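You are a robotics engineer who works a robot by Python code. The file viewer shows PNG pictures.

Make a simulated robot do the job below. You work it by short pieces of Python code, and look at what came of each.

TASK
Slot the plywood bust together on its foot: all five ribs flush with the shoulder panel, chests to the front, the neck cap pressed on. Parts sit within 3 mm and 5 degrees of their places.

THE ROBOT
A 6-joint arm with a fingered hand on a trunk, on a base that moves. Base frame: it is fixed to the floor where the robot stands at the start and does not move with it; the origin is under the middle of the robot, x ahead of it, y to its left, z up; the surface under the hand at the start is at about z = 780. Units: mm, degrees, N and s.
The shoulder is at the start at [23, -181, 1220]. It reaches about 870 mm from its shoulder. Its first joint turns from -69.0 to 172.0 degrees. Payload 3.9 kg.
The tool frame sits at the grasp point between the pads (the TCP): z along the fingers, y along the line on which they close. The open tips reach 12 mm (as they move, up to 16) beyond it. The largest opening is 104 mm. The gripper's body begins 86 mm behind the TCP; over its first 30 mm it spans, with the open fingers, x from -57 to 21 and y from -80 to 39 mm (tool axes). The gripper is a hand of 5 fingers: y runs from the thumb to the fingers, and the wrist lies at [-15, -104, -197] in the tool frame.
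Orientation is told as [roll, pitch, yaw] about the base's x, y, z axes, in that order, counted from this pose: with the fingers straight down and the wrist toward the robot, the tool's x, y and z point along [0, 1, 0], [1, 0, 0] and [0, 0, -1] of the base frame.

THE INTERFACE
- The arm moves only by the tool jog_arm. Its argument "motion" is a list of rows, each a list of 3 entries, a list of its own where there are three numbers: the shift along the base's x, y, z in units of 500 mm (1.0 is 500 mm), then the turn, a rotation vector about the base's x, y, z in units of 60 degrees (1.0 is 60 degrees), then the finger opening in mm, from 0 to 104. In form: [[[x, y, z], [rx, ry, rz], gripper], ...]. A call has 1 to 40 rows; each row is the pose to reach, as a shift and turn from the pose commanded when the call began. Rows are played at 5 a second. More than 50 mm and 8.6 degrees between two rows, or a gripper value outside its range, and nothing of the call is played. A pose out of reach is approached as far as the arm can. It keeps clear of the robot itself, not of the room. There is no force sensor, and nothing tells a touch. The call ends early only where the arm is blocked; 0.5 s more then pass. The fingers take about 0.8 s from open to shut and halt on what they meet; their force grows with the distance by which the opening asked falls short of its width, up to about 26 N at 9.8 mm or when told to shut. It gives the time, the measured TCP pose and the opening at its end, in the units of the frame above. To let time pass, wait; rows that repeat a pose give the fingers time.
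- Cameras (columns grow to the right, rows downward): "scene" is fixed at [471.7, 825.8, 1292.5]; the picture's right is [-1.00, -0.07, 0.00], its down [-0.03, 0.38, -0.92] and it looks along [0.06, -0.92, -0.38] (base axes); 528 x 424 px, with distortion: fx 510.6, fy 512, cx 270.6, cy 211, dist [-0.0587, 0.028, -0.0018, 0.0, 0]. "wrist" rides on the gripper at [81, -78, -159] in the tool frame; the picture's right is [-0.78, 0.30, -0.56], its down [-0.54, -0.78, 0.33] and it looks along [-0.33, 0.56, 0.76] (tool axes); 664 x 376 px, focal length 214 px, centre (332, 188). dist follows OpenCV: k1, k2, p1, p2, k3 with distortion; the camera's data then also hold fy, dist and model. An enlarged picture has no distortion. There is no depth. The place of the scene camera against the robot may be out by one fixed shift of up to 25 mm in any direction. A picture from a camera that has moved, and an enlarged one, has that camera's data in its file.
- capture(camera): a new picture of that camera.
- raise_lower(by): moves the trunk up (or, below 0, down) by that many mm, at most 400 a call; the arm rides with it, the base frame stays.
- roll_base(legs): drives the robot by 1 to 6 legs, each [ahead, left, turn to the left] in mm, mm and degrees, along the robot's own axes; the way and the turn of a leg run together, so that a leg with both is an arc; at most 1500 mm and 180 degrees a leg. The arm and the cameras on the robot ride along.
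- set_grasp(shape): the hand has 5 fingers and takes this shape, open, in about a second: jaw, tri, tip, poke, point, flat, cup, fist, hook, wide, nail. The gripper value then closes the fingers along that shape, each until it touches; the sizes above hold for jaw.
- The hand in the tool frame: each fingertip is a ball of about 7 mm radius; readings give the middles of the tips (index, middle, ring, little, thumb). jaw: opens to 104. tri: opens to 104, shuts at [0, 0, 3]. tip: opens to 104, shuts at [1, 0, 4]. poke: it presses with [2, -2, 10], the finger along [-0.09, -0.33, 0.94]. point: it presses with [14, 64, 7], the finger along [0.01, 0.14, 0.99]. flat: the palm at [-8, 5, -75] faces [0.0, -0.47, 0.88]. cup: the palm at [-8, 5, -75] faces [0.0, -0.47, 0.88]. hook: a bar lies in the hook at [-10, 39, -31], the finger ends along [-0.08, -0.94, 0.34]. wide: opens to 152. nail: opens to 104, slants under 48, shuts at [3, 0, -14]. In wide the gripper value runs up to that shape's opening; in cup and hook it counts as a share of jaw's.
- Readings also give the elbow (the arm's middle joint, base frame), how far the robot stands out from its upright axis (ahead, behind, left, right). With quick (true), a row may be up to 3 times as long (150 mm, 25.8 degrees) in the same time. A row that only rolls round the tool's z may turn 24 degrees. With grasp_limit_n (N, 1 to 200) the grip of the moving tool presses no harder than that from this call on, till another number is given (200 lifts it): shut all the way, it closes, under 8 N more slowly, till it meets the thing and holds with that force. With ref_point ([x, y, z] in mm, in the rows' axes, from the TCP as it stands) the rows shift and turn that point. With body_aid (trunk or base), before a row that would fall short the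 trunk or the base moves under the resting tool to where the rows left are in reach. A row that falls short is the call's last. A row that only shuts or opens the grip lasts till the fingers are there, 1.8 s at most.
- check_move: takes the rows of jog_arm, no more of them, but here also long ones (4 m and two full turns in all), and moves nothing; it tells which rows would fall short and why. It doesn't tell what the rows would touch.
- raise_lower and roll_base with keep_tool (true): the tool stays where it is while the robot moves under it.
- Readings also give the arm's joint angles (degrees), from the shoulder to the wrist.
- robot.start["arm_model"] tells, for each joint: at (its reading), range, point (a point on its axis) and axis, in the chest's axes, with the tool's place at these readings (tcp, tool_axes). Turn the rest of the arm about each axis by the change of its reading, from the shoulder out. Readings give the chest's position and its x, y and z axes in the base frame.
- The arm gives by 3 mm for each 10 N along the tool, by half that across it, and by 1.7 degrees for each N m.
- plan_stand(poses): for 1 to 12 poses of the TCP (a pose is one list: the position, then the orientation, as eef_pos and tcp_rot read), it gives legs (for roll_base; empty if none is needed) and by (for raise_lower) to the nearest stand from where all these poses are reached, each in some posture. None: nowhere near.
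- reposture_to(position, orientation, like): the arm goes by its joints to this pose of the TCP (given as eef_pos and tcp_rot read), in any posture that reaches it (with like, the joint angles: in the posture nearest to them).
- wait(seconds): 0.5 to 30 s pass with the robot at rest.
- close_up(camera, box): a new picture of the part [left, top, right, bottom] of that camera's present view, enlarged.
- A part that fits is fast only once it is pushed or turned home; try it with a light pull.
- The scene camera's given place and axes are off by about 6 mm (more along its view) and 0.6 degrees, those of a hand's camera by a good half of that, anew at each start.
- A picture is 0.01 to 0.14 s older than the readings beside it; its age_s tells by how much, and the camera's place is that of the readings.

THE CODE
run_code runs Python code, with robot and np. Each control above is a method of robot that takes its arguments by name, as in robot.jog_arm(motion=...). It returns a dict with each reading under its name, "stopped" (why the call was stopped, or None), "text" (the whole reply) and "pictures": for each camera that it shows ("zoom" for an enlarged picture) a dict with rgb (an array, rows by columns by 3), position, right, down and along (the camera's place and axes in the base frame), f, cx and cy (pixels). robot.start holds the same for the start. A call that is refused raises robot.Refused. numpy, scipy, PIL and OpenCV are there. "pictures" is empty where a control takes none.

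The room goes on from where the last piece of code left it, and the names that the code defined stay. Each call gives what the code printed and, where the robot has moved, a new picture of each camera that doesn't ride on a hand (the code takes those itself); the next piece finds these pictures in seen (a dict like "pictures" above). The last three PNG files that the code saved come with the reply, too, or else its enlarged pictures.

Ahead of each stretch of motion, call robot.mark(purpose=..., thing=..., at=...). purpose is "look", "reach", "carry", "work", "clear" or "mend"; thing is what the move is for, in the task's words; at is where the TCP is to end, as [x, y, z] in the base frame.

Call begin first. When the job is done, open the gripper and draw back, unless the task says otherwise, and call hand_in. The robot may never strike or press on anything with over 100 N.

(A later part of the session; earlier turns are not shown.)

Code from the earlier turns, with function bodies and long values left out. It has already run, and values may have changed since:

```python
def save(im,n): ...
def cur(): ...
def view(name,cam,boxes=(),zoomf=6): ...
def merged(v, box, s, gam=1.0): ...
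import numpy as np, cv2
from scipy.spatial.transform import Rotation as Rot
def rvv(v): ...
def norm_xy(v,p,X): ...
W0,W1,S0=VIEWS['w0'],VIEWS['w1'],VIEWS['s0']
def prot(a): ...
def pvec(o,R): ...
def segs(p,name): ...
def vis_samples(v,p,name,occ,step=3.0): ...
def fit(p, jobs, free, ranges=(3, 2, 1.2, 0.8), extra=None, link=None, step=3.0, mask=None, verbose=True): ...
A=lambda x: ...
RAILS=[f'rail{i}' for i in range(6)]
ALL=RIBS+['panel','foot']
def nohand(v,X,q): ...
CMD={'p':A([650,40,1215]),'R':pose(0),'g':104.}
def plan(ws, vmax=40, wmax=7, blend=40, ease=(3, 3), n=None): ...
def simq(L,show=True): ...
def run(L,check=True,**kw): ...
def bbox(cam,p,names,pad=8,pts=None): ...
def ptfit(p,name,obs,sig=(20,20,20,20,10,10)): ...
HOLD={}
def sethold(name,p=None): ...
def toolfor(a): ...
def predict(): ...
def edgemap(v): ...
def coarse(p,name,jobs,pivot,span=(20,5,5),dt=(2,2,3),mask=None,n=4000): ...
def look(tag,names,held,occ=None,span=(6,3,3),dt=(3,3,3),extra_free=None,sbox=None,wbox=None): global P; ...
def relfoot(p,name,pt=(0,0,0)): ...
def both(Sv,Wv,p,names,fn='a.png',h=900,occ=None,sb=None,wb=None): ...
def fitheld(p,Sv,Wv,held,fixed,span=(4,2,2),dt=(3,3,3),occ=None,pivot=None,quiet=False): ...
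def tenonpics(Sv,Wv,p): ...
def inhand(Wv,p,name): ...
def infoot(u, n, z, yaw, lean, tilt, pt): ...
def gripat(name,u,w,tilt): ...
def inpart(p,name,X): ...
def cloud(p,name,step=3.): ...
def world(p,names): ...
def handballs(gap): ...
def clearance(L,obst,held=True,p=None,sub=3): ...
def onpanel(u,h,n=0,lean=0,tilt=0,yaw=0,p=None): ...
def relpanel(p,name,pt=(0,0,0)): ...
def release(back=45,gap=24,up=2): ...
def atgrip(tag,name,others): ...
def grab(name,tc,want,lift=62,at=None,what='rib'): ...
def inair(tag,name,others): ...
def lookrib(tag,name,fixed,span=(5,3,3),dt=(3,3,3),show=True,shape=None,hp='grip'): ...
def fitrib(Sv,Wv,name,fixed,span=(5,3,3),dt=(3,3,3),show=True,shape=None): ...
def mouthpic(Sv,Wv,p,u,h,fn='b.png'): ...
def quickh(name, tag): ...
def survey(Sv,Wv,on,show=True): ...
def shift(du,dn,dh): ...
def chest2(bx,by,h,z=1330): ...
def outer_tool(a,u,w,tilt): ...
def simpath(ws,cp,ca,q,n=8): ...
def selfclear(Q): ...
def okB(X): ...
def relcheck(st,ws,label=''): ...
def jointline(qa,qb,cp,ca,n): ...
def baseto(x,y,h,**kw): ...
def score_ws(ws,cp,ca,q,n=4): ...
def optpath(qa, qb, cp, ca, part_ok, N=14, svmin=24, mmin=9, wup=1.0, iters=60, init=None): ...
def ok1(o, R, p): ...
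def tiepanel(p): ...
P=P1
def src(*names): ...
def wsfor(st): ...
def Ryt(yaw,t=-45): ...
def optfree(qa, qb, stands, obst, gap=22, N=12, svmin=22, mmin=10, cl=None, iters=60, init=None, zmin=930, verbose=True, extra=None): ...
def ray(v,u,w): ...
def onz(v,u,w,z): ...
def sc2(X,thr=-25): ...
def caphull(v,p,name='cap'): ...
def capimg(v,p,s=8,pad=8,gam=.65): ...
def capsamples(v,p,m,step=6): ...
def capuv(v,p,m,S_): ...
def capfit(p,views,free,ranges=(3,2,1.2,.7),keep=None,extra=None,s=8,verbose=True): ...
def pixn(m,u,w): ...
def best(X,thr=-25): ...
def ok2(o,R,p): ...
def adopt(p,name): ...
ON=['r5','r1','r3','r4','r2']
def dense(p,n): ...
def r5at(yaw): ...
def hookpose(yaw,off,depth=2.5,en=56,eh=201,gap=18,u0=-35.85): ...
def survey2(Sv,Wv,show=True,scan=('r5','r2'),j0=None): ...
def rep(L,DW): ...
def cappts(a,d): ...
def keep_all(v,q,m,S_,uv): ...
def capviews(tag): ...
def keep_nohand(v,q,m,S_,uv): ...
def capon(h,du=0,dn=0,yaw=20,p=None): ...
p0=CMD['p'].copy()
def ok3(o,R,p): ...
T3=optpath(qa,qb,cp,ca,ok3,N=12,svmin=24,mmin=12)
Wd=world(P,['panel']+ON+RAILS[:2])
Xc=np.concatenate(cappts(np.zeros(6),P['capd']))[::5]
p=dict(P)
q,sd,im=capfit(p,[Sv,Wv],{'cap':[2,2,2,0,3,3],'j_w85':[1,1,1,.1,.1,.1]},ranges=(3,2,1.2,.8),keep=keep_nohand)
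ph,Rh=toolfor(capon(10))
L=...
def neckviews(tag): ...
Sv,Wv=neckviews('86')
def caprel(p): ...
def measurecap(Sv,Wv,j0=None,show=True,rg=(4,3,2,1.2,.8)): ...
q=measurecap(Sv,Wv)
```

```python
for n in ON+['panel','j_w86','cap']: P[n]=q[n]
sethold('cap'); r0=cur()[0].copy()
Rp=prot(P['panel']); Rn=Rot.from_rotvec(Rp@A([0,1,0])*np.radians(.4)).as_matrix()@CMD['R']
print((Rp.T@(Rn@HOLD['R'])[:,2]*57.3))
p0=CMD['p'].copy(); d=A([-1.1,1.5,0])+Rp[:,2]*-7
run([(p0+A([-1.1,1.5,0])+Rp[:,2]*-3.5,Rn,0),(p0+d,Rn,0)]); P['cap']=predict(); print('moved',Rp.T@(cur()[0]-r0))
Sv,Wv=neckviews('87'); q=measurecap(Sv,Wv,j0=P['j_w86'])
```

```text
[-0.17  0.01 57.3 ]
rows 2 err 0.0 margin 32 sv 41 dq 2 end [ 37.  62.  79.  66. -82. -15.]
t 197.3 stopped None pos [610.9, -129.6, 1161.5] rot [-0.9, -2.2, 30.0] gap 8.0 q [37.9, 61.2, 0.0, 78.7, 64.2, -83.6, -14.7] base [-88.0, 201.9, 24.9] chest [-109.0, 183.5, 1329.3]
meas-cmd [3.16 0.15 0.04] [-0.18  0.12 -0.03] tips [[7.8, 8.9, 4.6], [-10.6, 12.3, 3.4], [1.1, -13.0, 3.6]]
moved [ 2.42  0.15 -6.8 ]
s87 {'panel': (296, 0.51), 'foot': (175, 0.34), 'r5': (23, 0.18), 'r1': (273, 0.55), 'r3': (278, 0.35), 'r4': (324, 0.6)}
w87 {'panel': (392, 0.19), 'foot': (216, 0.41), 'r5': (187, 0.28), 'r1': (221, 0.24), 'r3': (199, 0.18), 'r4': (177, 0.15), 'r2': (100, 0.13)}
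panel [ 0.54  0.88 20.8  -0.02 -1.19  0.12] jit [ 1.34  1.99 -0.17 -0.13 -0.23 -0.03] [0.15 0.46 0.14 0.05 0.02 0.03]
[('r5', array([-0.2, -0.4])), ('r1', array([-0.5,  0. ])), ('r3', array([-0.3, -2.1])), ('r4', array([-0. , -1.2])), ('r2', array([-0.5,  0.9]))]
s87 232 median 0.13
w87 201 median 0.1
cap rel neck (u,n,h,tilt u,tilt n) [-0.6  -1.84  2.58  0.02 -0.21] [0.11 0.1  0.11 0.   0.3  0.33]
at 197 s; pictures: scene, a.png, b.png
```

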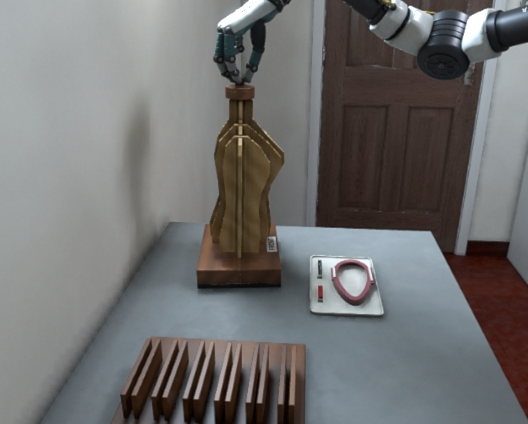

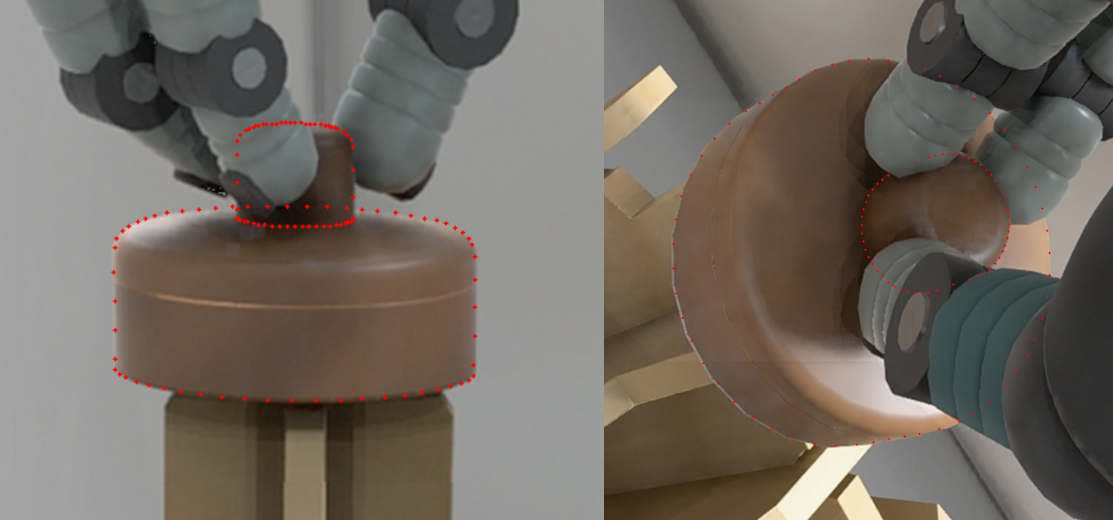

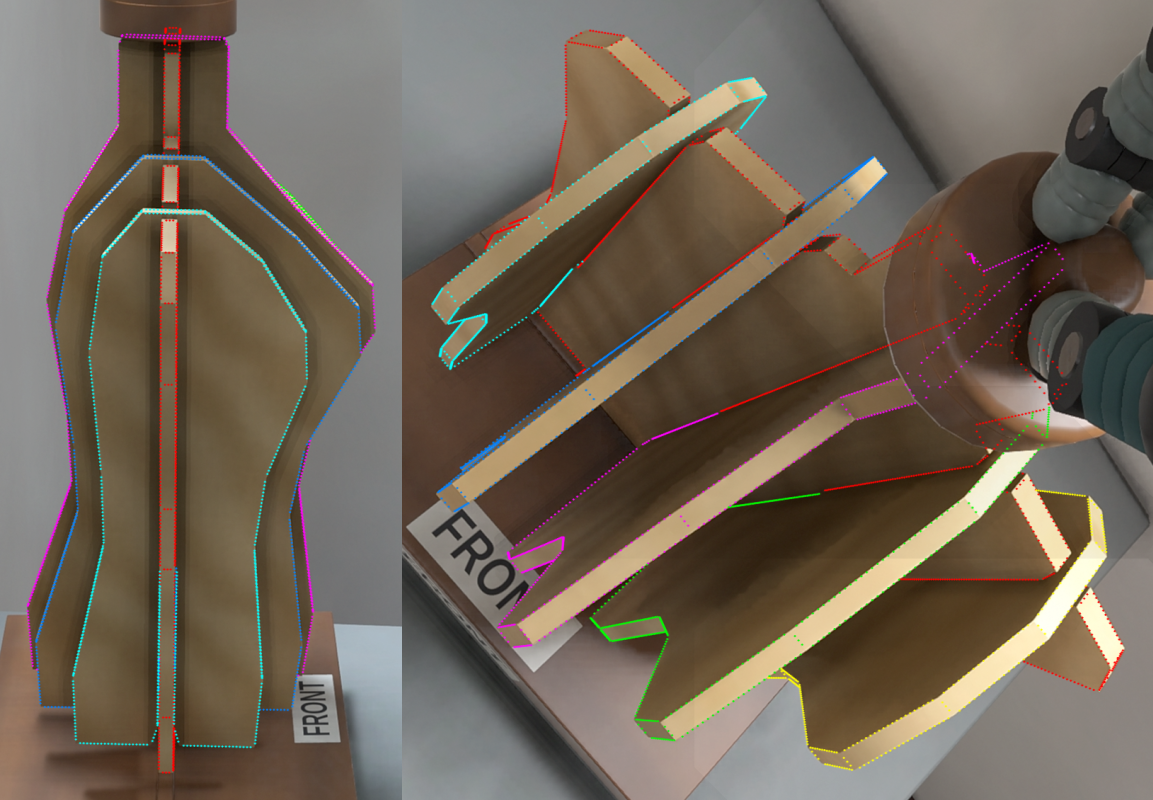

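```python
for n in ON+['panel','j_w87','cap']: P[n]=q[n]
sethold('cap'); r0=cur()[0].copy()
run([shift(.5,1.7,-1.5),shift(.5,1.8,-5.5),shift(.5,1.8,-10)]); P['cap']=predict(); print('moved',Rp.T@(cur()[0]-r0))
Sv,Wv=neckviews('88'); q=measurecap(Sv,Wv,j0=P['j_w87'])
```

```text
rows 3 err 0.0 margin 33 sv 40 dq 2 end [ 34.  63.  80.  67. -80. -14.]
t 198.7 stopped None pos [608.8, -129.6, 1151.7] rot [-0.8, -2.2, 29.9] gap 8.1 q [35.3, 62.0, 0.0, 79.5, 65.4, -81.6, -14.2] base [-88.0, 201.9, 24.9] chest [-109.2, 183.5, 1329.3]
meas-cmd [ 2.69 -0.15  0.28] [-0.09  0.17 -0.12] tips [[8.7, 9.4, 3.3], [-10.6, 12.3, 3.4], [1.1, -13.0, 3.6]]
moved [ 0.25  2.3  -9.75]
s88 {'panel': (286, 0.52), 'foot': (175, 0.39), 'r5': (21, 0.19), 'r1': (275, 0.55), 'r3': (262, 0.36), 'r4': (325, 0.56)}
w88 {'panel': (367, 0.19), 'foot': (212, 0.38), 'r5': (180, 0.26), 'r1': (217, 0.23), 'r3': (198, 0.16), 'r4': (178, 0.17), 'r2': (95, 0.12)}
panel [ 0.52  0.86 20.86 -0.02 -1.19  0.14] jit [ 0.71  2.24  0.14 -0.14 -0.2   0.03] [0.15 0.44 0.14 0.05 0.02 0.03]
[('r5', array([-0.3, -0.4])), ('r1', array([-0.5,  0. ])), ('r3', array([-0.3, -2.1])), ('r4', array([-0.1, -1.2])), ('r2', array([-0.5,  0.9]))]
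s88 226 median 0.13
w88 206 median 0.12
cap rel neck (u,n,h,tilt u,tilt n) [-0.4   0.38 -7.51  0.52 -0.61] [0.12 0.1  0.11 0.   0.31 0.34]
at 199 s; pictures: scene, a.png, b.png
```

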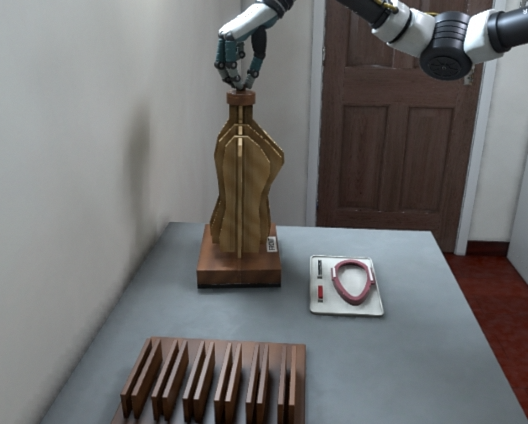

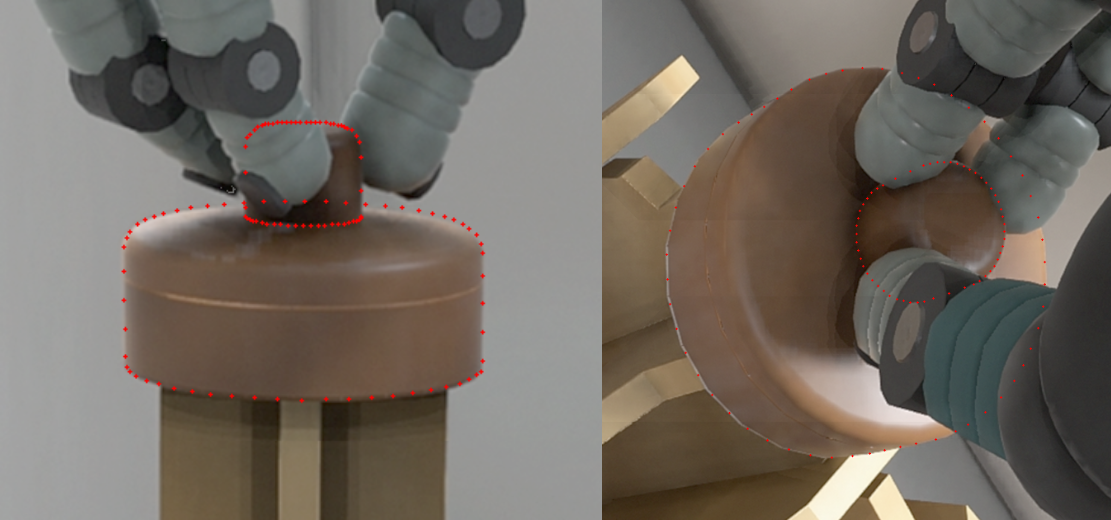

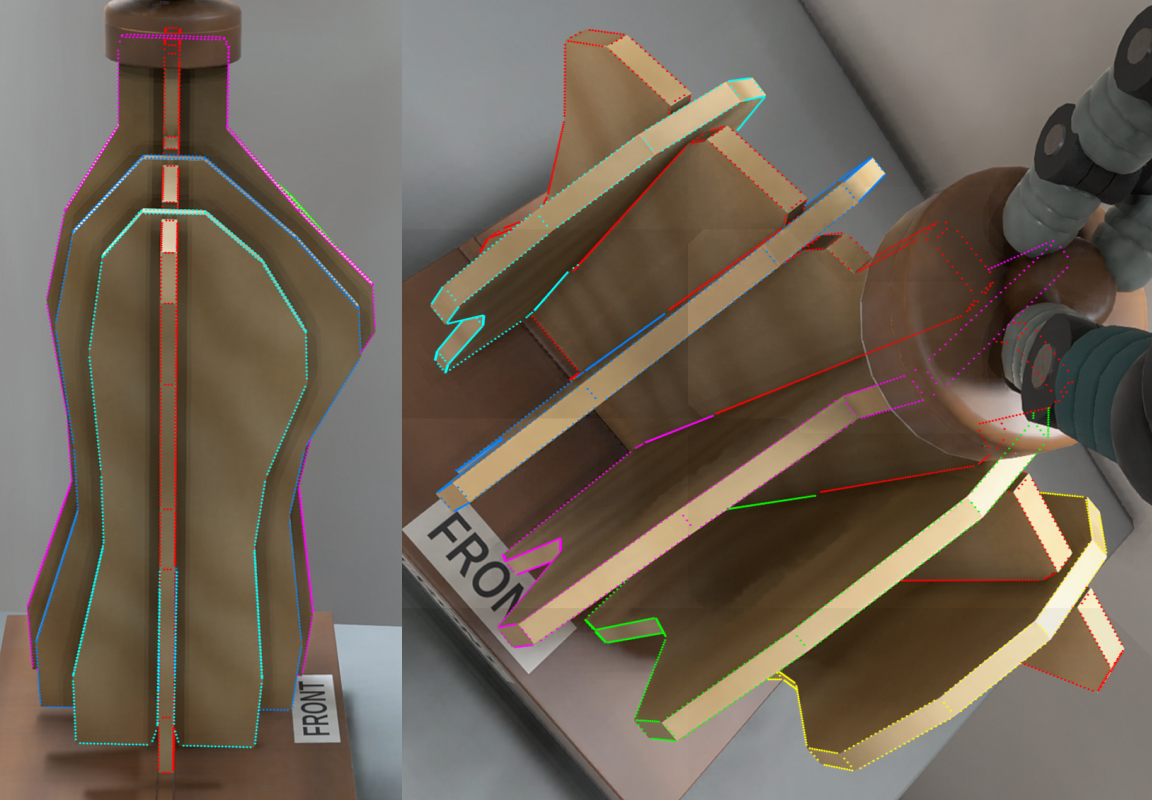

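```python
for n in ON+['panel','j_w88','cap']: P[n]=q[n]
sethold('cap'); r0=cur()[0].copy(); pS=CMD['p'].copy()
robot.mark(purpose='work',thing='neck cap',at=[float(x) for x in r0-Rp[:,2]*9])
run([shift(.1,-.1,-4),shift(.2,-.2,-8),shift(.2,-.3,-11),shift(.2,-.3,-13)]); print('moved',Rp.T@(cur()[0]-r0))
P['cap']=capon(-13.5)
Sv,Wv=neckviews('89'); q=measurecap(Sv,Wv,j0=P['j_w88'])
```

```text
rows 4 err 0.0 margin 35 sv 41 dq 2 end [ 32.  63.  80.  67. -78. -14.]
t 200.0 stopped None pos [607.0, -128.0, 1143.3] rot [-1.0, -2.5, 29.9] gap 8.3 q [33.3, 62.5, 0.0, 80.0, 66.0, -79.6, -14.0] base [-88.0, 201.9, 24.9] chest [-112.8, 183.5, 1329.9]
meas-cmd [0.33 1.19 4.87] [-0.11 -0.19 -0.13] tips [[8.7, 9.4, 3.3], [-10.1, 11.9, 3.4], [1.1, -13.0, 3.6]]
moved [ 1.81  1.78 -8.36]
s89 {'panel': (303, 0.44), 'foot': (182, 0.34), 'r5': (19, 0.18), 'r1': (300, 0.51), 'r3': (262, 0.38), 'r4': (329, 0.6)}
w89 {'panel': (355, 0.21), 'foot': (219, 0.4), 'r5': (175, 0.24), 'r1': (215, 0.22), 'r3': (195, 0.12), 'r4': (179, 0.15), 'r2': (91, 0.15)}
panel [ 0.54  0.9  20.85  0.03 -1.46  0.16] jit [-0.24  1.59 -1.11 -0.29 -0.17 -0.03] [0.14 0.44 0.14 0.05 0.02 0.03]
[('r5', array([-0.2, -0.4])), ('r1', array([-0.6,  0. ])), ('r3', array([-0.3, -2. ])), ('r4', array([-0.2, -1.2])), ('r2', array([-0.6,  0.9]))]
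s89 237 median 0.11
w89 205 median 0.11
cap rel neck (u,n,h,tilt u,tilt n) [  0.03   0.24 -14.05  -0.18  -0.33] [0.12 0.1  0.1  0.   0.3  0.33]
at 200 s; pictures: scene, a.png, b.png
```

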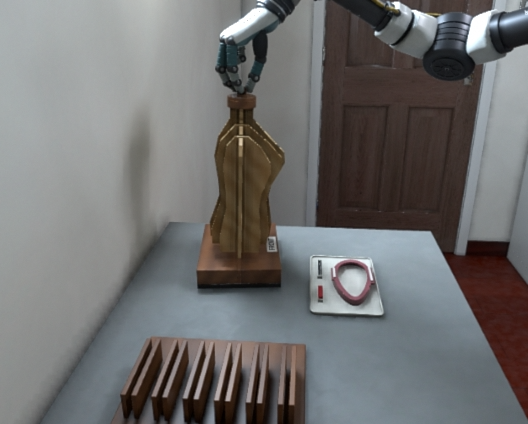

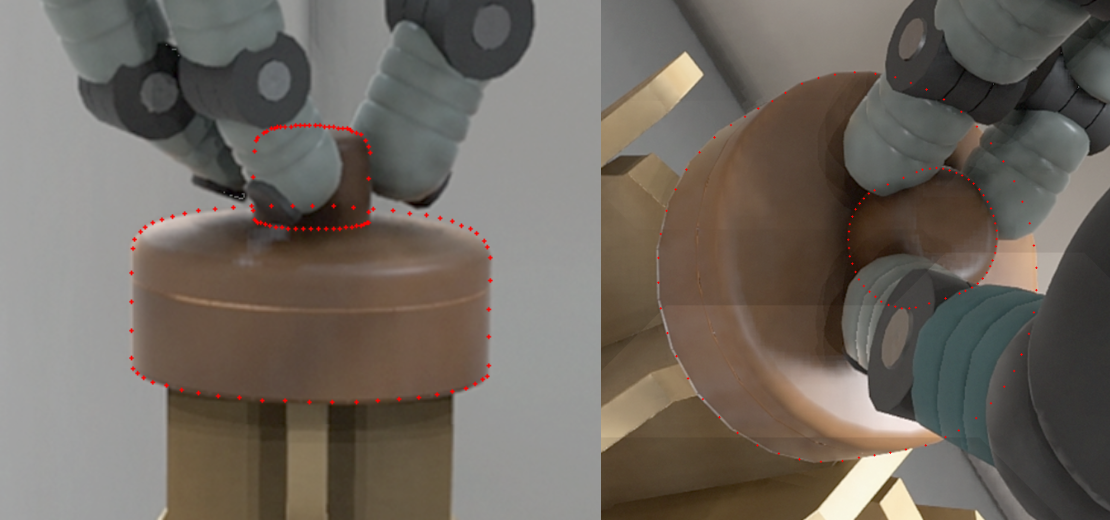

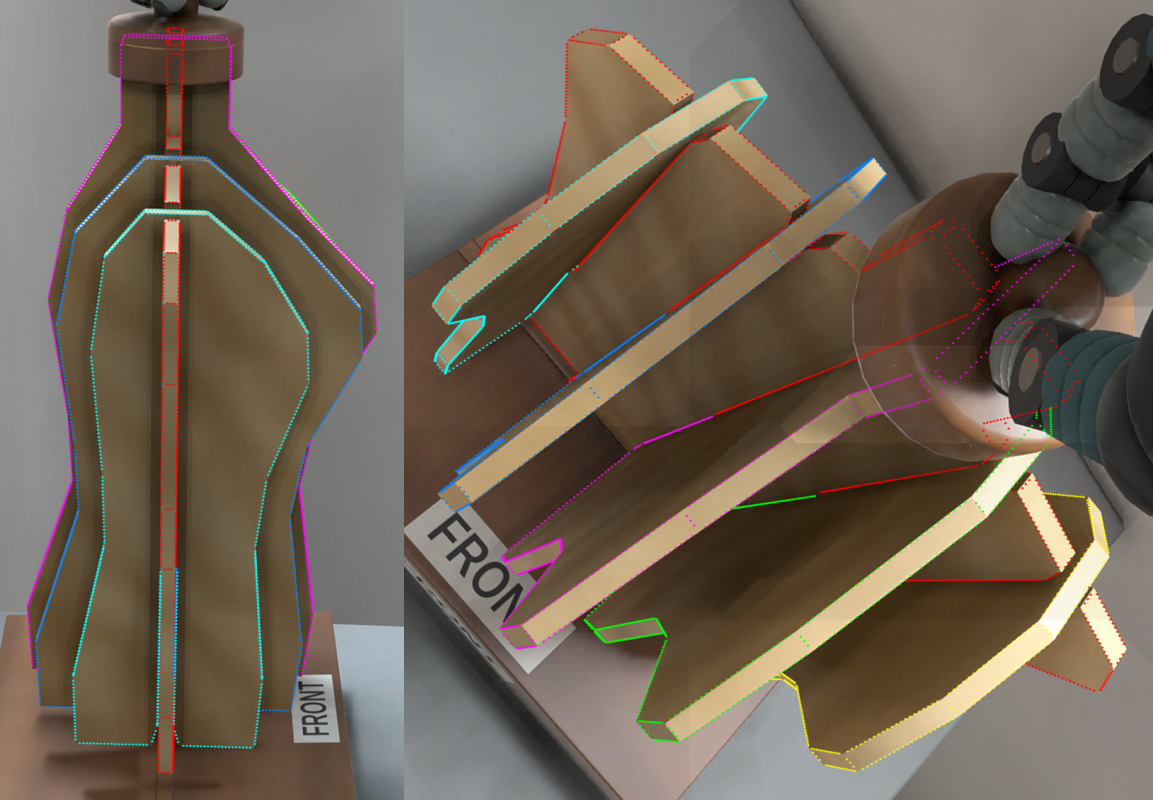

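```python
q89=q; r1_=cur()[0].copy()
run([shift(-.6,-2,-3),shift(-1.2,-3.6,-6)]); print('moved',Rp.T@(cur()[0]-r1_))
P['cap']=q['cap']
Sv,Wv=neckviews('90'); q=measurecap(Sv,Wv,j0=q89['j_w89'],rg=(3,2,1.2,.8))
```

```text
rows 2 err 0.0 margin 36 sv 43 dq 3 end [ 34.  60.  77.  65. -79. -17.]
t 200.8 stopped None pos [611.4, -129.6, 1142.5] rot [-1.2, -2.8, 30.0] gap 8.9 q [34.4, 61.4, 0.0, 78.5, 65.1, -79.7, -15.3] base [-88.0, 201.9, 24.9] chest [-112.8, 185.7, 1330.1]
meas-cmd [0.88 0.33 9.99] [-0.14 -0.55 -0.04] tips [[8.5, 7.5, 4.7], [-10.1, 11.9, 3.4], [1.1, -13.0, 3.6]]
moved [-2.12 -4.15 -0.89]
s90 {'panel': (280, 0.53), 'foot': (168, 0.38), 'r5': (23, 0.24), 'r1': (277, 0.57), 'r3': (263, 0.28), 'r4': (319, 0.57)}
w90 {'panel': (358, 0.22), 'foot': (222, 0.53), 'r5': (174, 0.25), 'r1': (219, 0.21), 'r3': (195, 0.16), 'r4': (185, 0.14), 'r2': (91, 0.16)}
panel [ 0.51  0.69 20.87 -0.11 -0.77  0.16] jit [-0.94  1.57 -0.38 -0.23 -0.23  0.  ] [0.14 0.44 0.14 0.05 0.02 0.03]
[('r5', array([-0.4, -0.3])), ('r1', array([-0.6,  0. ])), ('r3', array([-0.4, -2. ])), ('r4', array([-0.1, -1.1])), ('r2', array([-0.5,  0.9]))]
s90 240 median 0.15
w90 200 median 0.12
cap rel neck (u,n,h,tilt u,tilt n) [ -0.04   0.22 -14.13  -0.4   -0.43] [0.12 0.1  0.11 0.   0.3  0.33]
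at 201 s; pictures: scene, a.png, b.png
```

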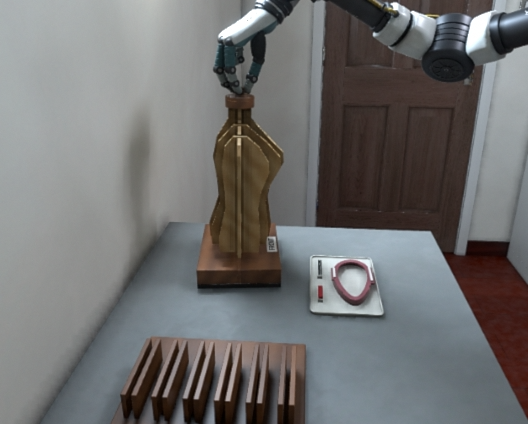

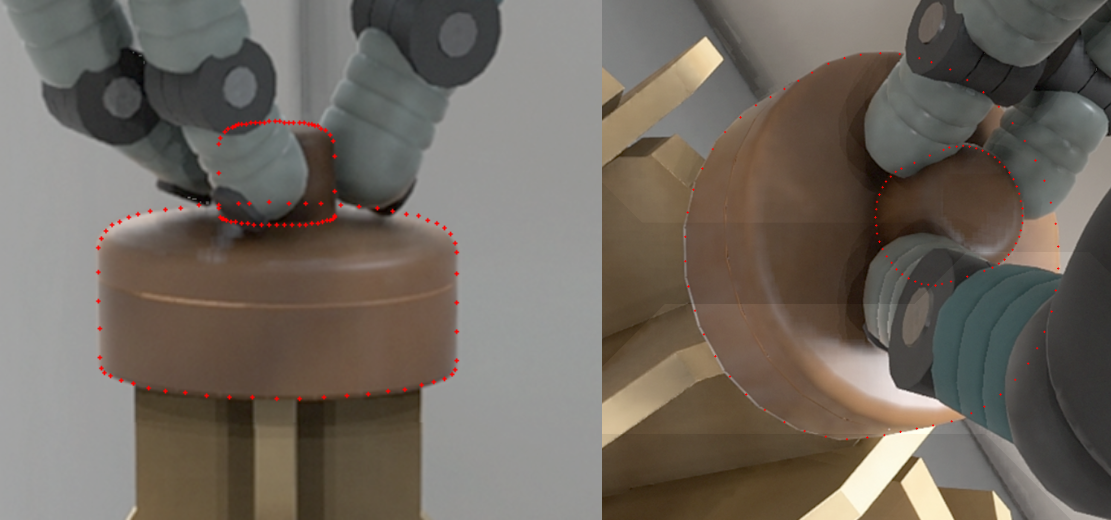

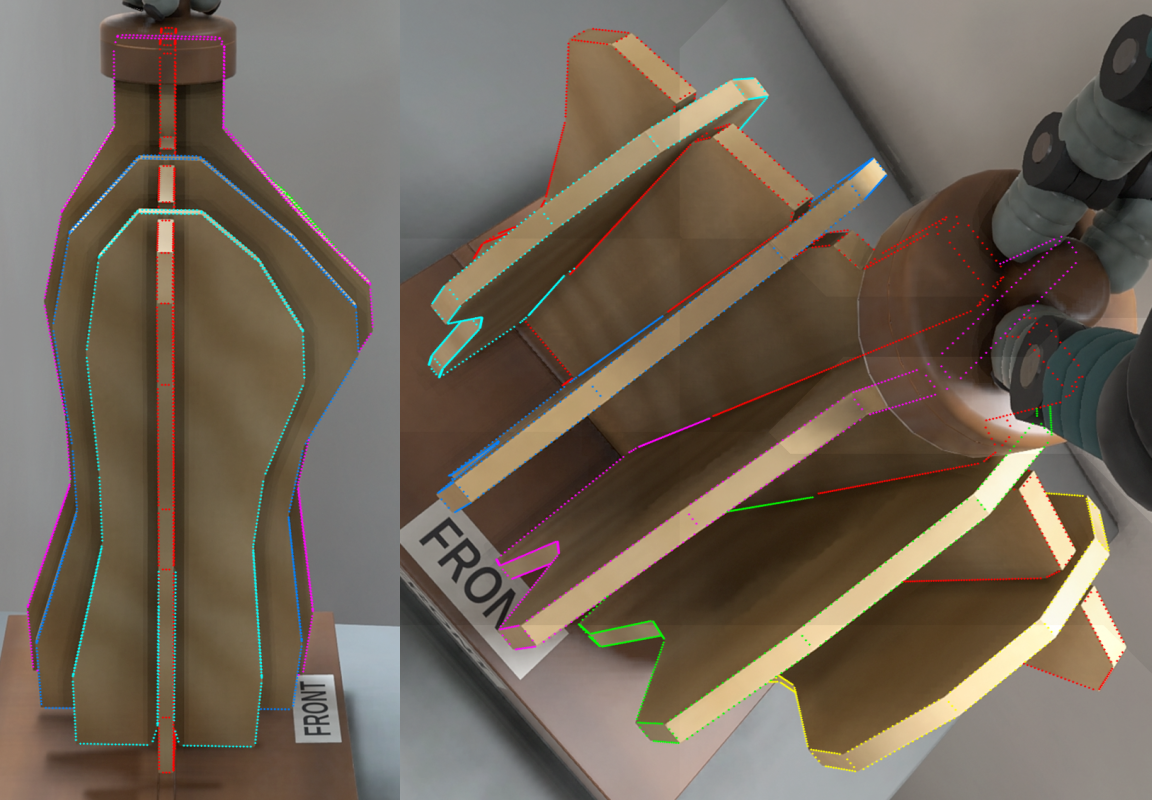

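```python
q90=q; r2_=cur()[0].copy()
run([shift(.2,-.8,4),shift(.4,-1.7,8),shift(.5,-2,11),shift(.5,-2,14)],grasp_limit_n=2); print('moved',Rp.T@(cur()[0]-r2_))
def capnow(tag,j0,lean_scan=True):
    # find the panel's lean first, then the cap
    Sv,Wv=neckviews(tag); occ=ALL+RAILS; D,f,cx,cy=edgemap(Sv); a0=P['panel'].copy(); piv=a0[:3]+prot(a0)@[0,0,-45]
    rel={n:(prot(a0).T@(P[n][:3]-a0[:3]),prot(a0).T@prot(P[n])) for n in ON+['cap']}
    def leaned(d):
        q=dict(P); R=prot(a0)@rvv([d,0,0]); q['panel']=pvec(piv+R@[0,0,45],R)
        for n,(o,Rr_) in rel.items(): q[n]=pvec(q['panel'][:3]+R@o,R@Rr_)
        return q
    IT={n:vis_samples(Sv,P,n,occ,4.)[:2] for n in ['panel','r1','r3','r4']}; best=None
    for d in np.arange(-2.6,2.61,.1):
        q=leaned(d); X=np.concatenate([(lambda S,I,T_:S[I,0]+(S[I,1]-S[I,0])*T_[:,None])(segs(q,n),*IT[n]) for n in IT]); uv=norm_xy(Sv,q,X)*f+[cx,cy]
        c=np.minimum(D[np.clip(uv[:,1].astype(int),0,D.shape[0]-1),np.clip(uv[:,0].astype(int),0,D.shape[1]-1)],3).mean()
        if best is None or c<best[0]: best=(c,d)
    print('lean change',round(best[1],1)); P.update(leaned(best[1]))
    return Sv,Wv,measurecap(Sv,Wv,j0=j0)
for n in ON+['panel','cap']: P[n]=q90[n]
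Sv,Wv,q=capnow('91',q90['j_w90'])
```

```text
rows 4 err 0.0 margin 34 sv 43 dq 2 end [ 37.  60.  76.  64. -81. -17.]
t 202.1 stopped None pos [614.3, -127.7, 1146.1] rot [-0.8, -2.3, 30.0] gap 10.8 q [36.5, 60.5, 0.0, 77.9, 63.9, -81.6, -15.5] base [-88.0, 201.9, 24.9] chest [-109.1, 185.7, 1329.4]
meas-cmd [ 2.16  1.52 -0.45] [-0.04  0.08 -0.02] tips [[9.0, 9.5, 3.5], [-8.7, 12.1, 4.4], [-0.4, -13.9, 3.8]]
moved [ 1.53 -3.19  3.53]
lean change 0.4
s91 {'panel': (278, 0.54), 'foot': (166, 0.38), 'r5': (24, 0.24), 'r1': (274, 0.54), 'r3': (258, 0.28), 'r4': (312, 0.41)}
w91 {'panel': (358, 0.19), 'foot': (226, 0.52), 'r5': (180, 0.25), 'r1': (220, 0.26), 'r3': (196, 0.14), 'r4': (179, 0.16), 'r2': (92, 0.15)}
panel [ 0.48  0.22 20.95 -0.21 -0.38  0.16] jit [-0.28  2.21  0.14 -0.19 -0.25 -0.05] [0.15 0.44 0.14 0.05 0.02 0.03]
[('r5', array([-0.4, -0.3])), ('r1', array([-0.6,  0. ])), ('r3', array([-0.4, -2. ])), ('r4', array([-0. , -1.1])), ('r2', array([-0.5,  0.9]))]
s91 230 median 0.09
w91 214 median 0.1
cap rel neck (u,n,h,tilt u,tilt n) [ -0.07   0.12 -13.55  -0.37  -0.52] [0.12 0.1  0.1  0.   0.29 0.33]
at 202 s; pictures: scene, a.png, b.png
```

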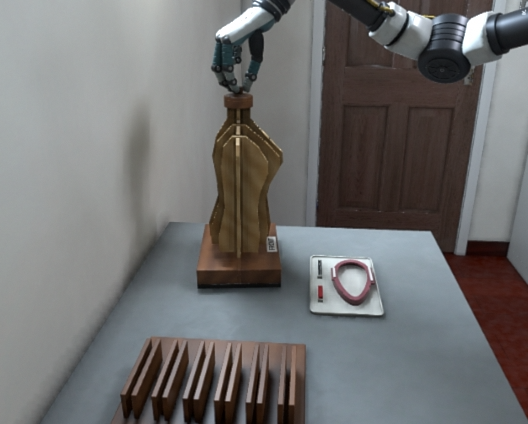

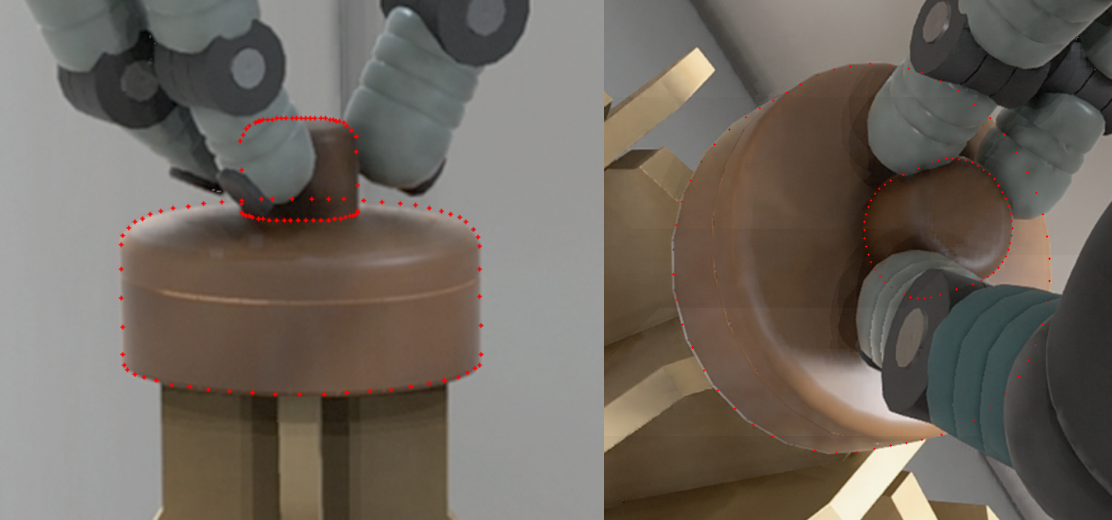

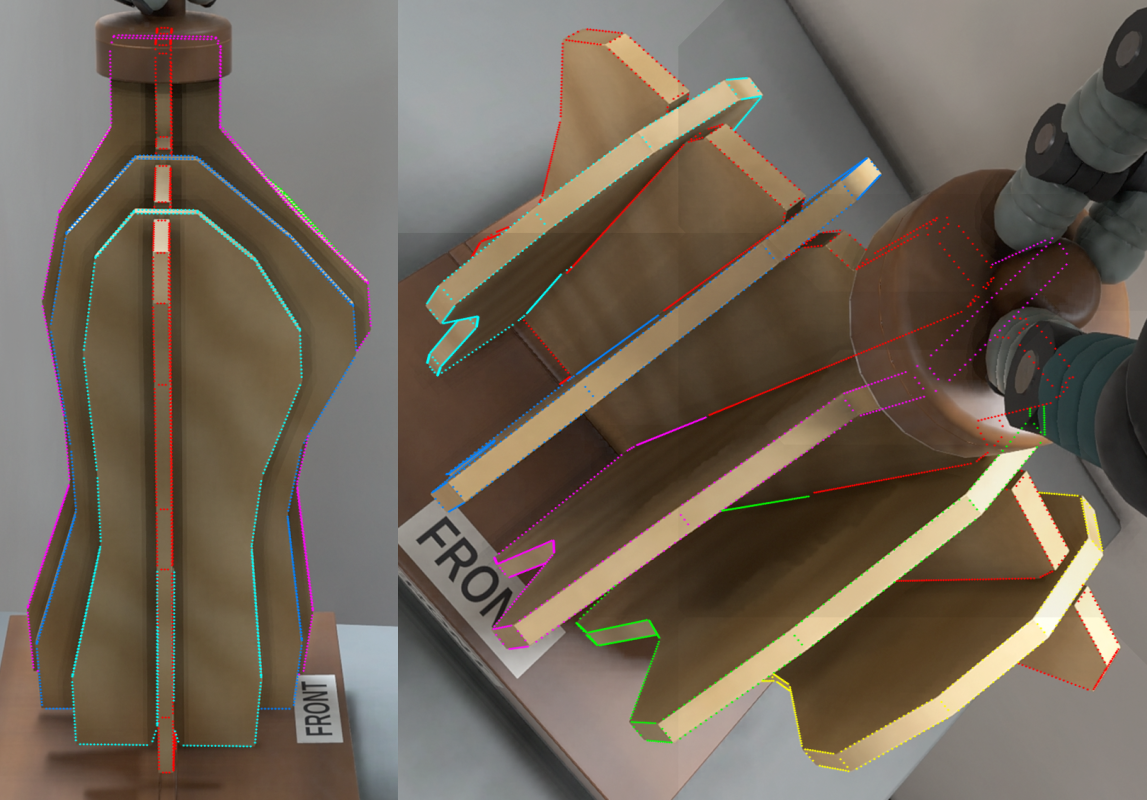

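```python
q91=q; r3_=cur()[0].copy()
for n in ON+['panel','cap']: P[n]=q91[n]
run([shift(0,-.4,2),shift(0,-.8,4)]); print('moved',Rp.T@(cur()[0]-r3_))
Sv,Wv,q=capnow('92',q91['j_w91'])
```

```text
rows 2 err 0.0 margin 33 sv 42 dq 1 end [ 37.  61.  77.  64. -82. -16.]
t 203.1 stopped None pos [614.6, -129.1, 1151.2] rot [-0.7, -2.4, 29.9] gap 8.2 q [37.6, 60.2, 0.0, 77.6, 63.5, -82.4, -15.7] base [-88.0, 201.9, 24.9] chest [-110.1, 183.4, 1331.1]
meas-cmd [1.7  0.02 0.64] [ 0.1   0.04 -0.12] tips [[8.2, 8.3, 3.5], [-9.5, 11.1, 3.3], [1.3, -13.3, 3.6]]
moved [-1.42 -0.24  5.1 ]
lean change 0.1
s92 {'panel': (278, 0.61), 'foot': (175, 0.4), 'r5': (26, 0.21), 'r1': (276, 0.49), 'r3': (260, 0.28), 'r4': (316, 0.38)}
w92 {'panel': (374, 0.22), 'foot': (229, 0.48), 'r5': (181, 0.24), 'r1': (219, 0.21), 'r3': (194, 0.15), 'r4': (179, 0.17), 'r2': (97, 0.13)}
panel [ 0.44  0.01 20.96 -0.14 -0.35  0.16] jit [ 0.42  1.23 -0.85 -0.21 -0.32 -0.01] [0.15 0.44 0.14 0.05 0.02 0.03]
[('r5', array([-0.4, -0.3])), ('r1', array([-0.5,  0. ])), ('r3', array([-0.5, -2. ])), ('r4', array([-0.1, -1.1])), ('r2', array([-0.4,  0.9]))]
s92 217 median 0.1
w92 207 median 0.13
cap rel neck (u,n,h,tilt u,tilt n) [  0.05   0.14 -13.62  -0.36  -0.32] [0.11 0.1  0.1  0.   0.31 0.32]
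at 203 s; pictures: scene, a.png, b.png
```

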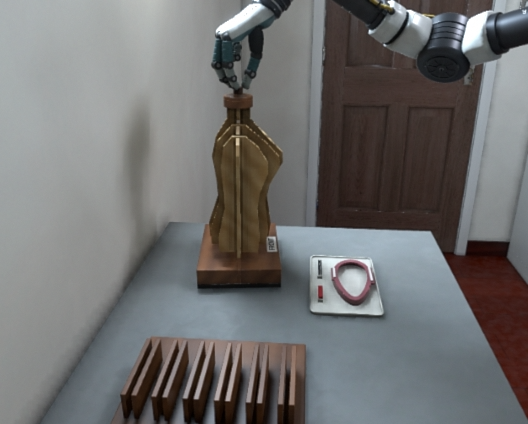

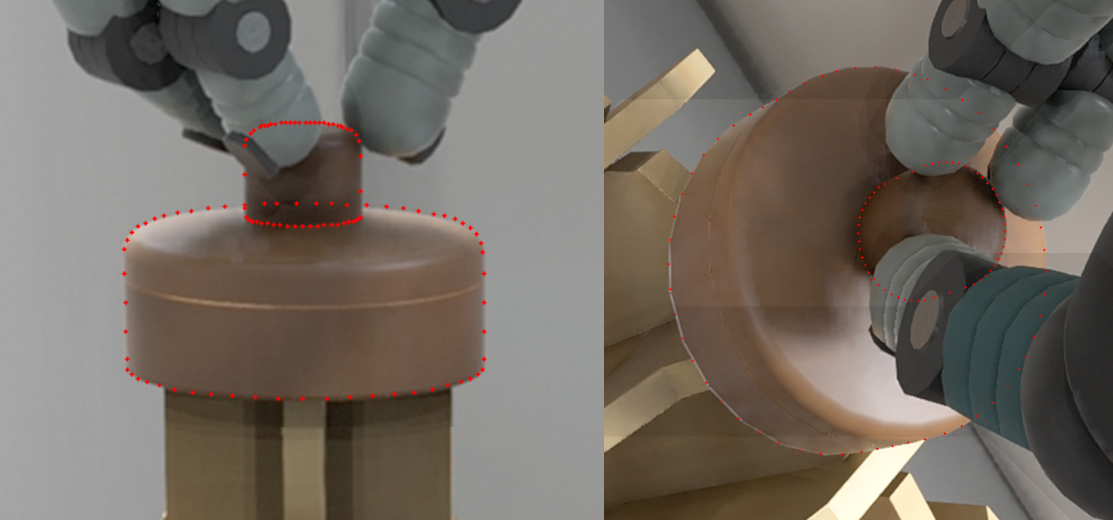

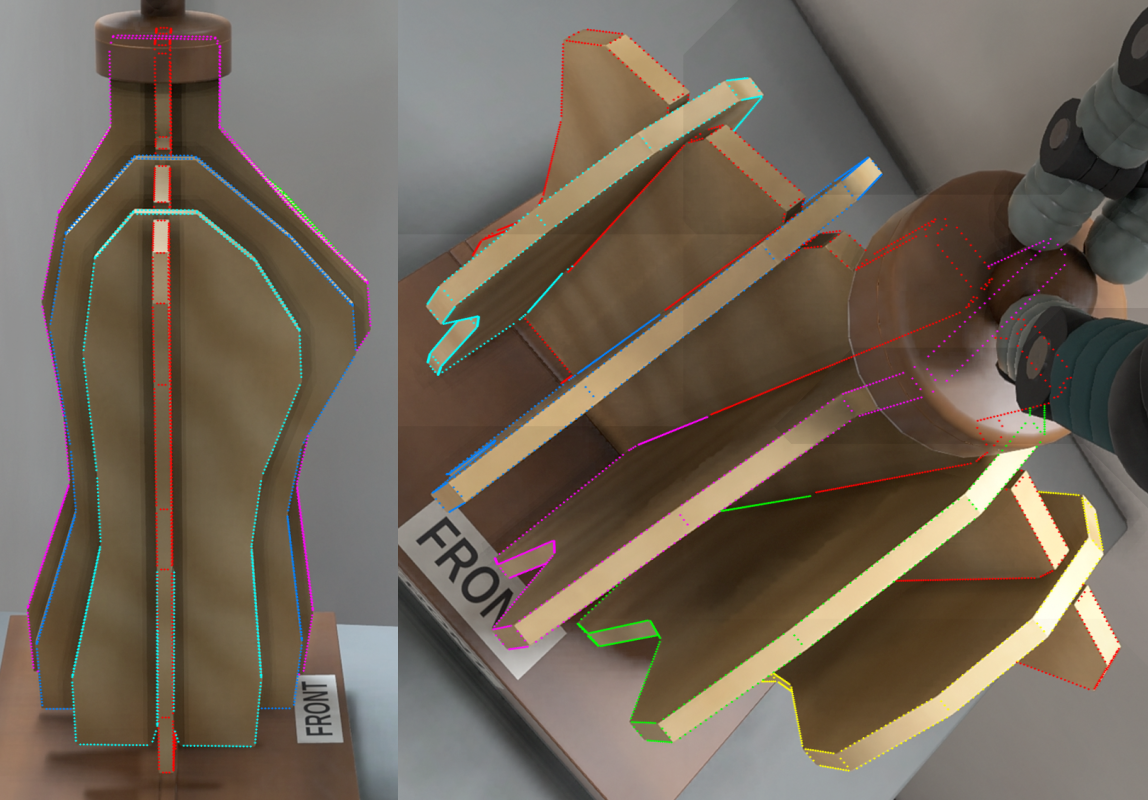

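```python
q92=q
for n in ON+['panel','cap']: P[n]=q92[n]
p0=CMD['p'].copy(); R_=CMD['R'].copy(); HOLD['name']=None
La=[(p0+[0,0,1],R_,22)]
sv_=dict(CMD); CMD.update(p=La[-1][0],g=22)
Lb=plan([(p0+[0,0,38],R_,40),(p0+[-70,25,65],R_,60)],vmax=30,blend=24,ease=(1,3))
CMD.update(sv_); L=La+Lb
o=simq(L); print([l[0].round(0) for l in L])
robot.mark(purpose='clear',thing='neck cap',at=[float(x) for x in L[-1][0]])
run(L,grasp_limit_n=12)
Sv,Wv,q=capnow('93',q92['j_w92'])
for n in ON: print(n,relpanel(q,n))
```

```text
rows 7 err 25.1 margin 28 sv 11 dq 31 end [ 31.  71.  99.  74. -86.   2.]
[array([ 613., -129., 1152.]), array([ 613., -129., 1166.]), array([ 605., -126., 1191.]), array([ 580., -118., 1201.]), array([ 562., -111., 1208.]), array([ 549., -106., 1213.]), array([ 543., -104., 1216.])]
rows 7 err 25.1 margin 28 sv 11 dq 31 end [ 31.  71.  99.  74. -86.   2.]
would fall short: row 6, 7 (row 6: the arm can't take that pose from this posture; short by 7.0 mm and 0.0 degrees; another posture of the arm reaches the last pose; with body_aid the robot looks for a place from which the rows are in reach)
fingertips at the last pose, as now bent (base frame): [[549.0, -92.0, 1212.0], [559.0, -106.0, 1213.0], [548.0, -130.0, 1275.0], [554.0, -140.0, 1281.0], [533.0, -110.0, 1212.0]]
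Traceback (most recent call last):
  File "code156", line 10, in <module>
    run(L,grasp_limit_n=12)
    ~~~^^^^^^^^^^^^^^^^^^^^
  File "code25", line 7, in run
    if not c['text'].startswith('every row is in reach'): print(c['text']); raise RuntimeError('check_move objects')
                                                                            ^^^^^^^^^^^^^^^^^^^^^^^^^^^^^^^^^^^^^^^^
RuntimeError: check_move objects
at 203 s; pictures: scene
```

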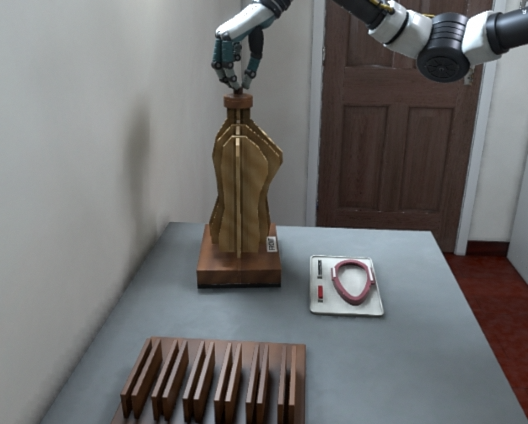

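```python
sv_=dict(CMD); CMD.update(p=La[-1][0],g=22)
Lb=plan([(p0+[0,0,38],R_,40),(p0+[-5,95,65],R_,60)],vmax=30,blend=24,ease=(1,3))
CMD.update(sv_); L=La+Lb
o=simq(L); print([l[0].round(0) for l in L]); assert o[:,0].max()<1 and o[:,2].min()>20
robot.mark(purpose='clear',thing='neck cap',at=[float(x) for x in L[-1][0]])
run(L,grasp_limit_n=12)
Sv,Wv,q=capnow('93',q92['j_w92'])
for n in ON: print(n,relpanel(q,n))
```

```text
rows 8 err 0.0 margin 18 sv 43 dq 4 end [ 49.  48.  86.  50. -97.  -7.]
[array([ 613., -129., 1152.]), array([ 613., -129., 1165.]), array([ 613., -123., 1189.]), array([ 611.,  -98., 1197.]), array([ 610.,  -72., 1205.]), array([ 609.,  -53., 1210.]), array([ 608.,  -40., 1214.]), array([ 608.,  -34., 1216.])]
rows 8 err 0.0 margin 18 sv 43 dq 4 end [ 49.  48.  86.  50. -97.  -7.]
t 205.6 stopped None pos [608.9, -32.3, 1216.7] rot [-0.7, -2.4, 29.9] gap 58.2 q [49.7, 47.5, 0.0, 86.6, 49.4, -98.0, -6.7] base [-88.0, 201.9, 24.9] chest [-109.7, 183.9, 1329.2]
meas-cmd [1.   1.82 1.14] [ 0.1   0.04 -0.12] tips [[9.4, 36.9, 4.8], [-9.0, 36.3, 4.3], [0.6, -37.6, 3.4]]
lean change -1.3
s93 {'panel': (292, 0.45), 'foot': (198, 0.23), 'r5': (24, 0.2), 'r1': (303, 0.5), 'r3': (270, 0.32), 'r4': (323, 0.54)}
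w93 {'panel': (316, 0.25), 'foot': (284, 0.39), 'r5': (81, 0.28), 'r1': (213, 0.31), 'r3': (130, 0.25), 'r4': (217, 0.22), 'r2': (66, 0.24)}
panel [ 0.59  1.06 21.02 -0.09 -1.61  0.1 ] jit [-0.09  1.43  0.05 -0.13 -0.24 -0.02] [0.15 0.5  0.18 0.05 0.02 0.03]
[('r5', array([-0.4, -0.2])), ('r1', array([-0.7,  0.1])), ('r3', array([-0.5, -2. ])), ('r4', array([-0.2, -1.1])), ('r2', array([-0.4,  0.7]))]
s93 245 median 0.07
w93 232 median 0.09
cap rel neck (u,n,h,tilt u,tilt n) [ -0.11   0.05 -13.6   -0.31  -0.15] [0.11 0.13 0.1  0.   0.29 0.29]
r5 [-35.85  -0.64  -0.39  -0.16   0.03   0.45]
r1 [36.38 -0.64 -0.7   0.14 -0.02  0.44]
r3 [ 0.16 -0.32 -0.5  -2.05 -0.04  0.12]
r4 [72.43 -0.36 -0.22 -1.07 -0.07  0.57]
r2 [-72.71  -0.44  -0.45   0.72   0.03   0.61]
at 206 s; pictures: scene, a.png, b.png
```

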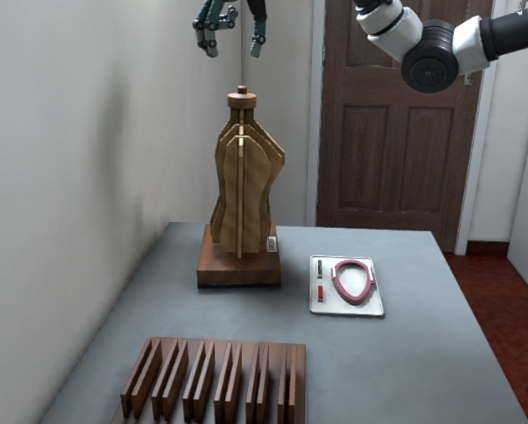

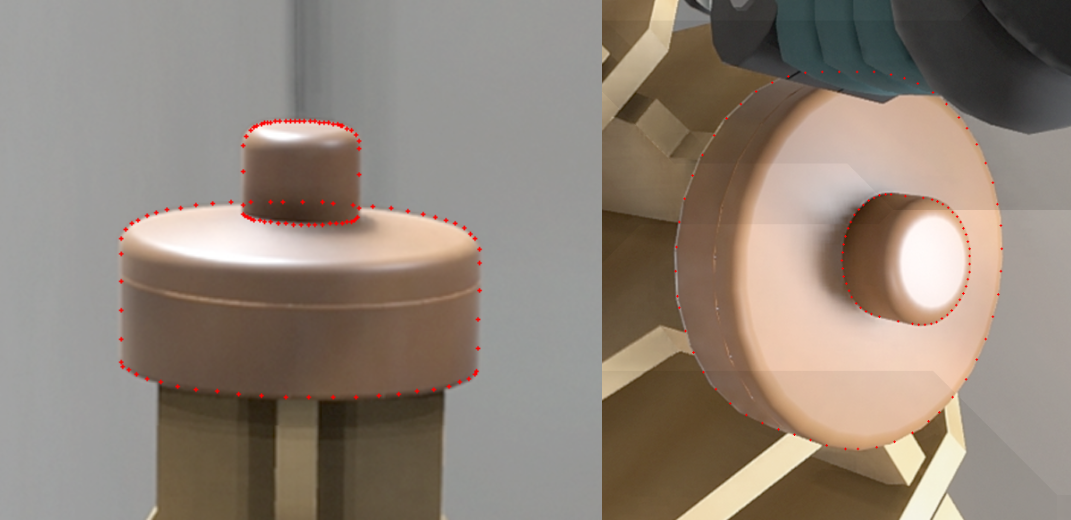

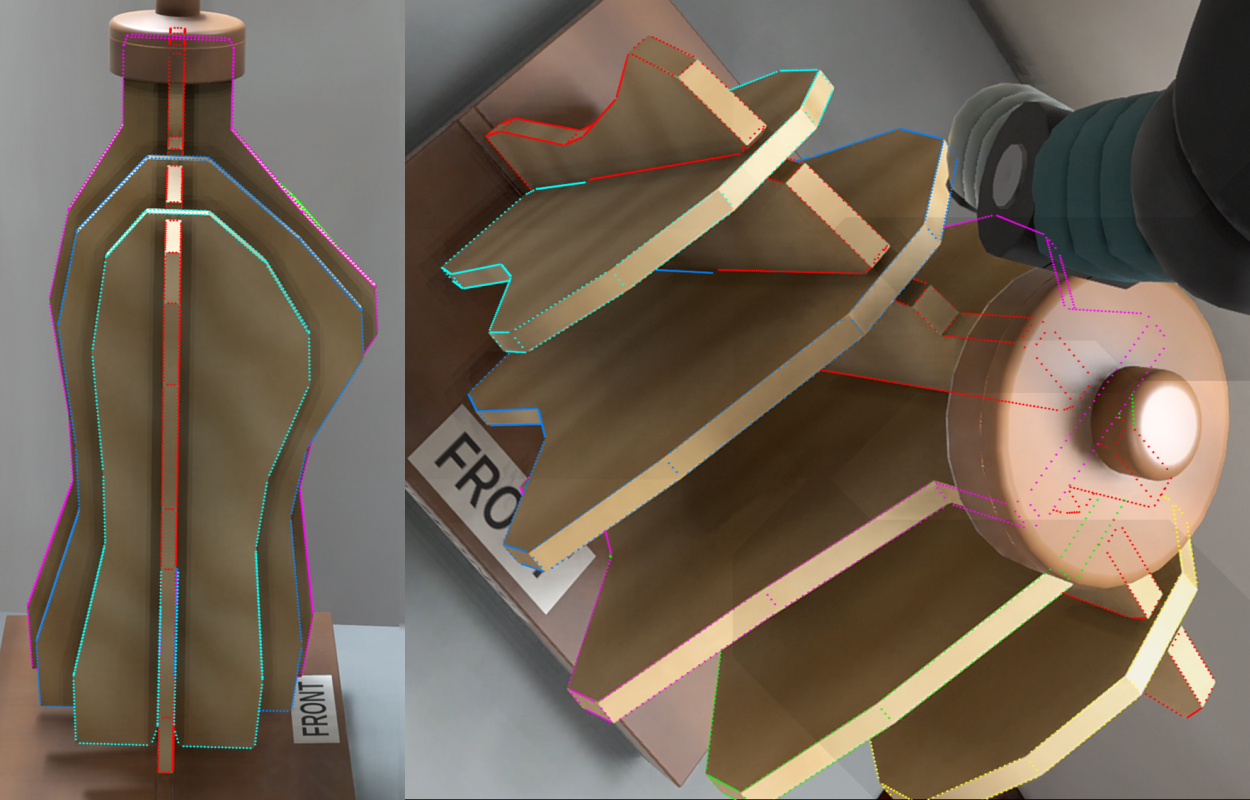

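```python
for n in ON+['panel','cap','j_w93']: P[n]=q[n]
def areac(pts):
    x,y=pts.T; x2,y2=np.roll(x,-1),np.roll(y,-1); c=x*y2-x2*y; Ar=c.sum()/2
    return abs(Ar),((x+x2)*c).sum()/6/Ar,((y+y2)*c).sum()/6/Ar
tot=[]
for nm,k,sl in (('shi',2,100),('sho',2,80),('shc',1,130)):
    Ar,cx,cy=areac(P[nm]); As=6.8*sl; print(nm,round(Ar),round(cx,2),round(cy))
    tot+=[(k*Ar,cx,cy),(-k*As,0,sl/2)]
pn=P['pn']; Ar,cx,cy=areac(np.vstack([pn,pn[::-1]*[-1,1]])); print('panel',round(Ar),round(cy))
tot+=[(Ar,0,cy),(80*49,0,-25),(-6.8*(2*146+2*140+150),0,170),((np.pi*27.3**2*7.5+np.pi*(27.3**2-23**2)*14+np.pi*8.8**2*13)/5.9,0,283)]
tot=A(tot); M=tot[:,0].sum(); print('COM n',(tot[:,0]*tot[:,1]).sum()/M,'h',(tot[:,0]*tot[:,2]).sum()/M,'mass at 0.6',M*5.9*.6e-3)
a=P['panel']; X=a[:3]+prot(a)@[0,0,-10]
Sz=view('s94','scene',[(195,225,285,275)]); save(merged(Sz,(195,225,285,275),12,.6)['rgb'],'a.png')
c=robot.capture(camera='scene')['pictures']['scene']['rgb']
save(np.hstack([cv2.resize(x,None,fx=1.6,fy=1.6,interpolation=cv2.INTER_CUBIC) for x in (S0['full']['rgb'],c)]),'b.png')
```

```text
shi 23625 7.1 114
sho 15799 4.86 110
shc 28403 7.41 124
panel 46620 123
COM n 4.523133560056506 h 119.4289497404247 mass at 0.6 547.5472608321819
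at 206 s; pictures: a.png, b.png
```

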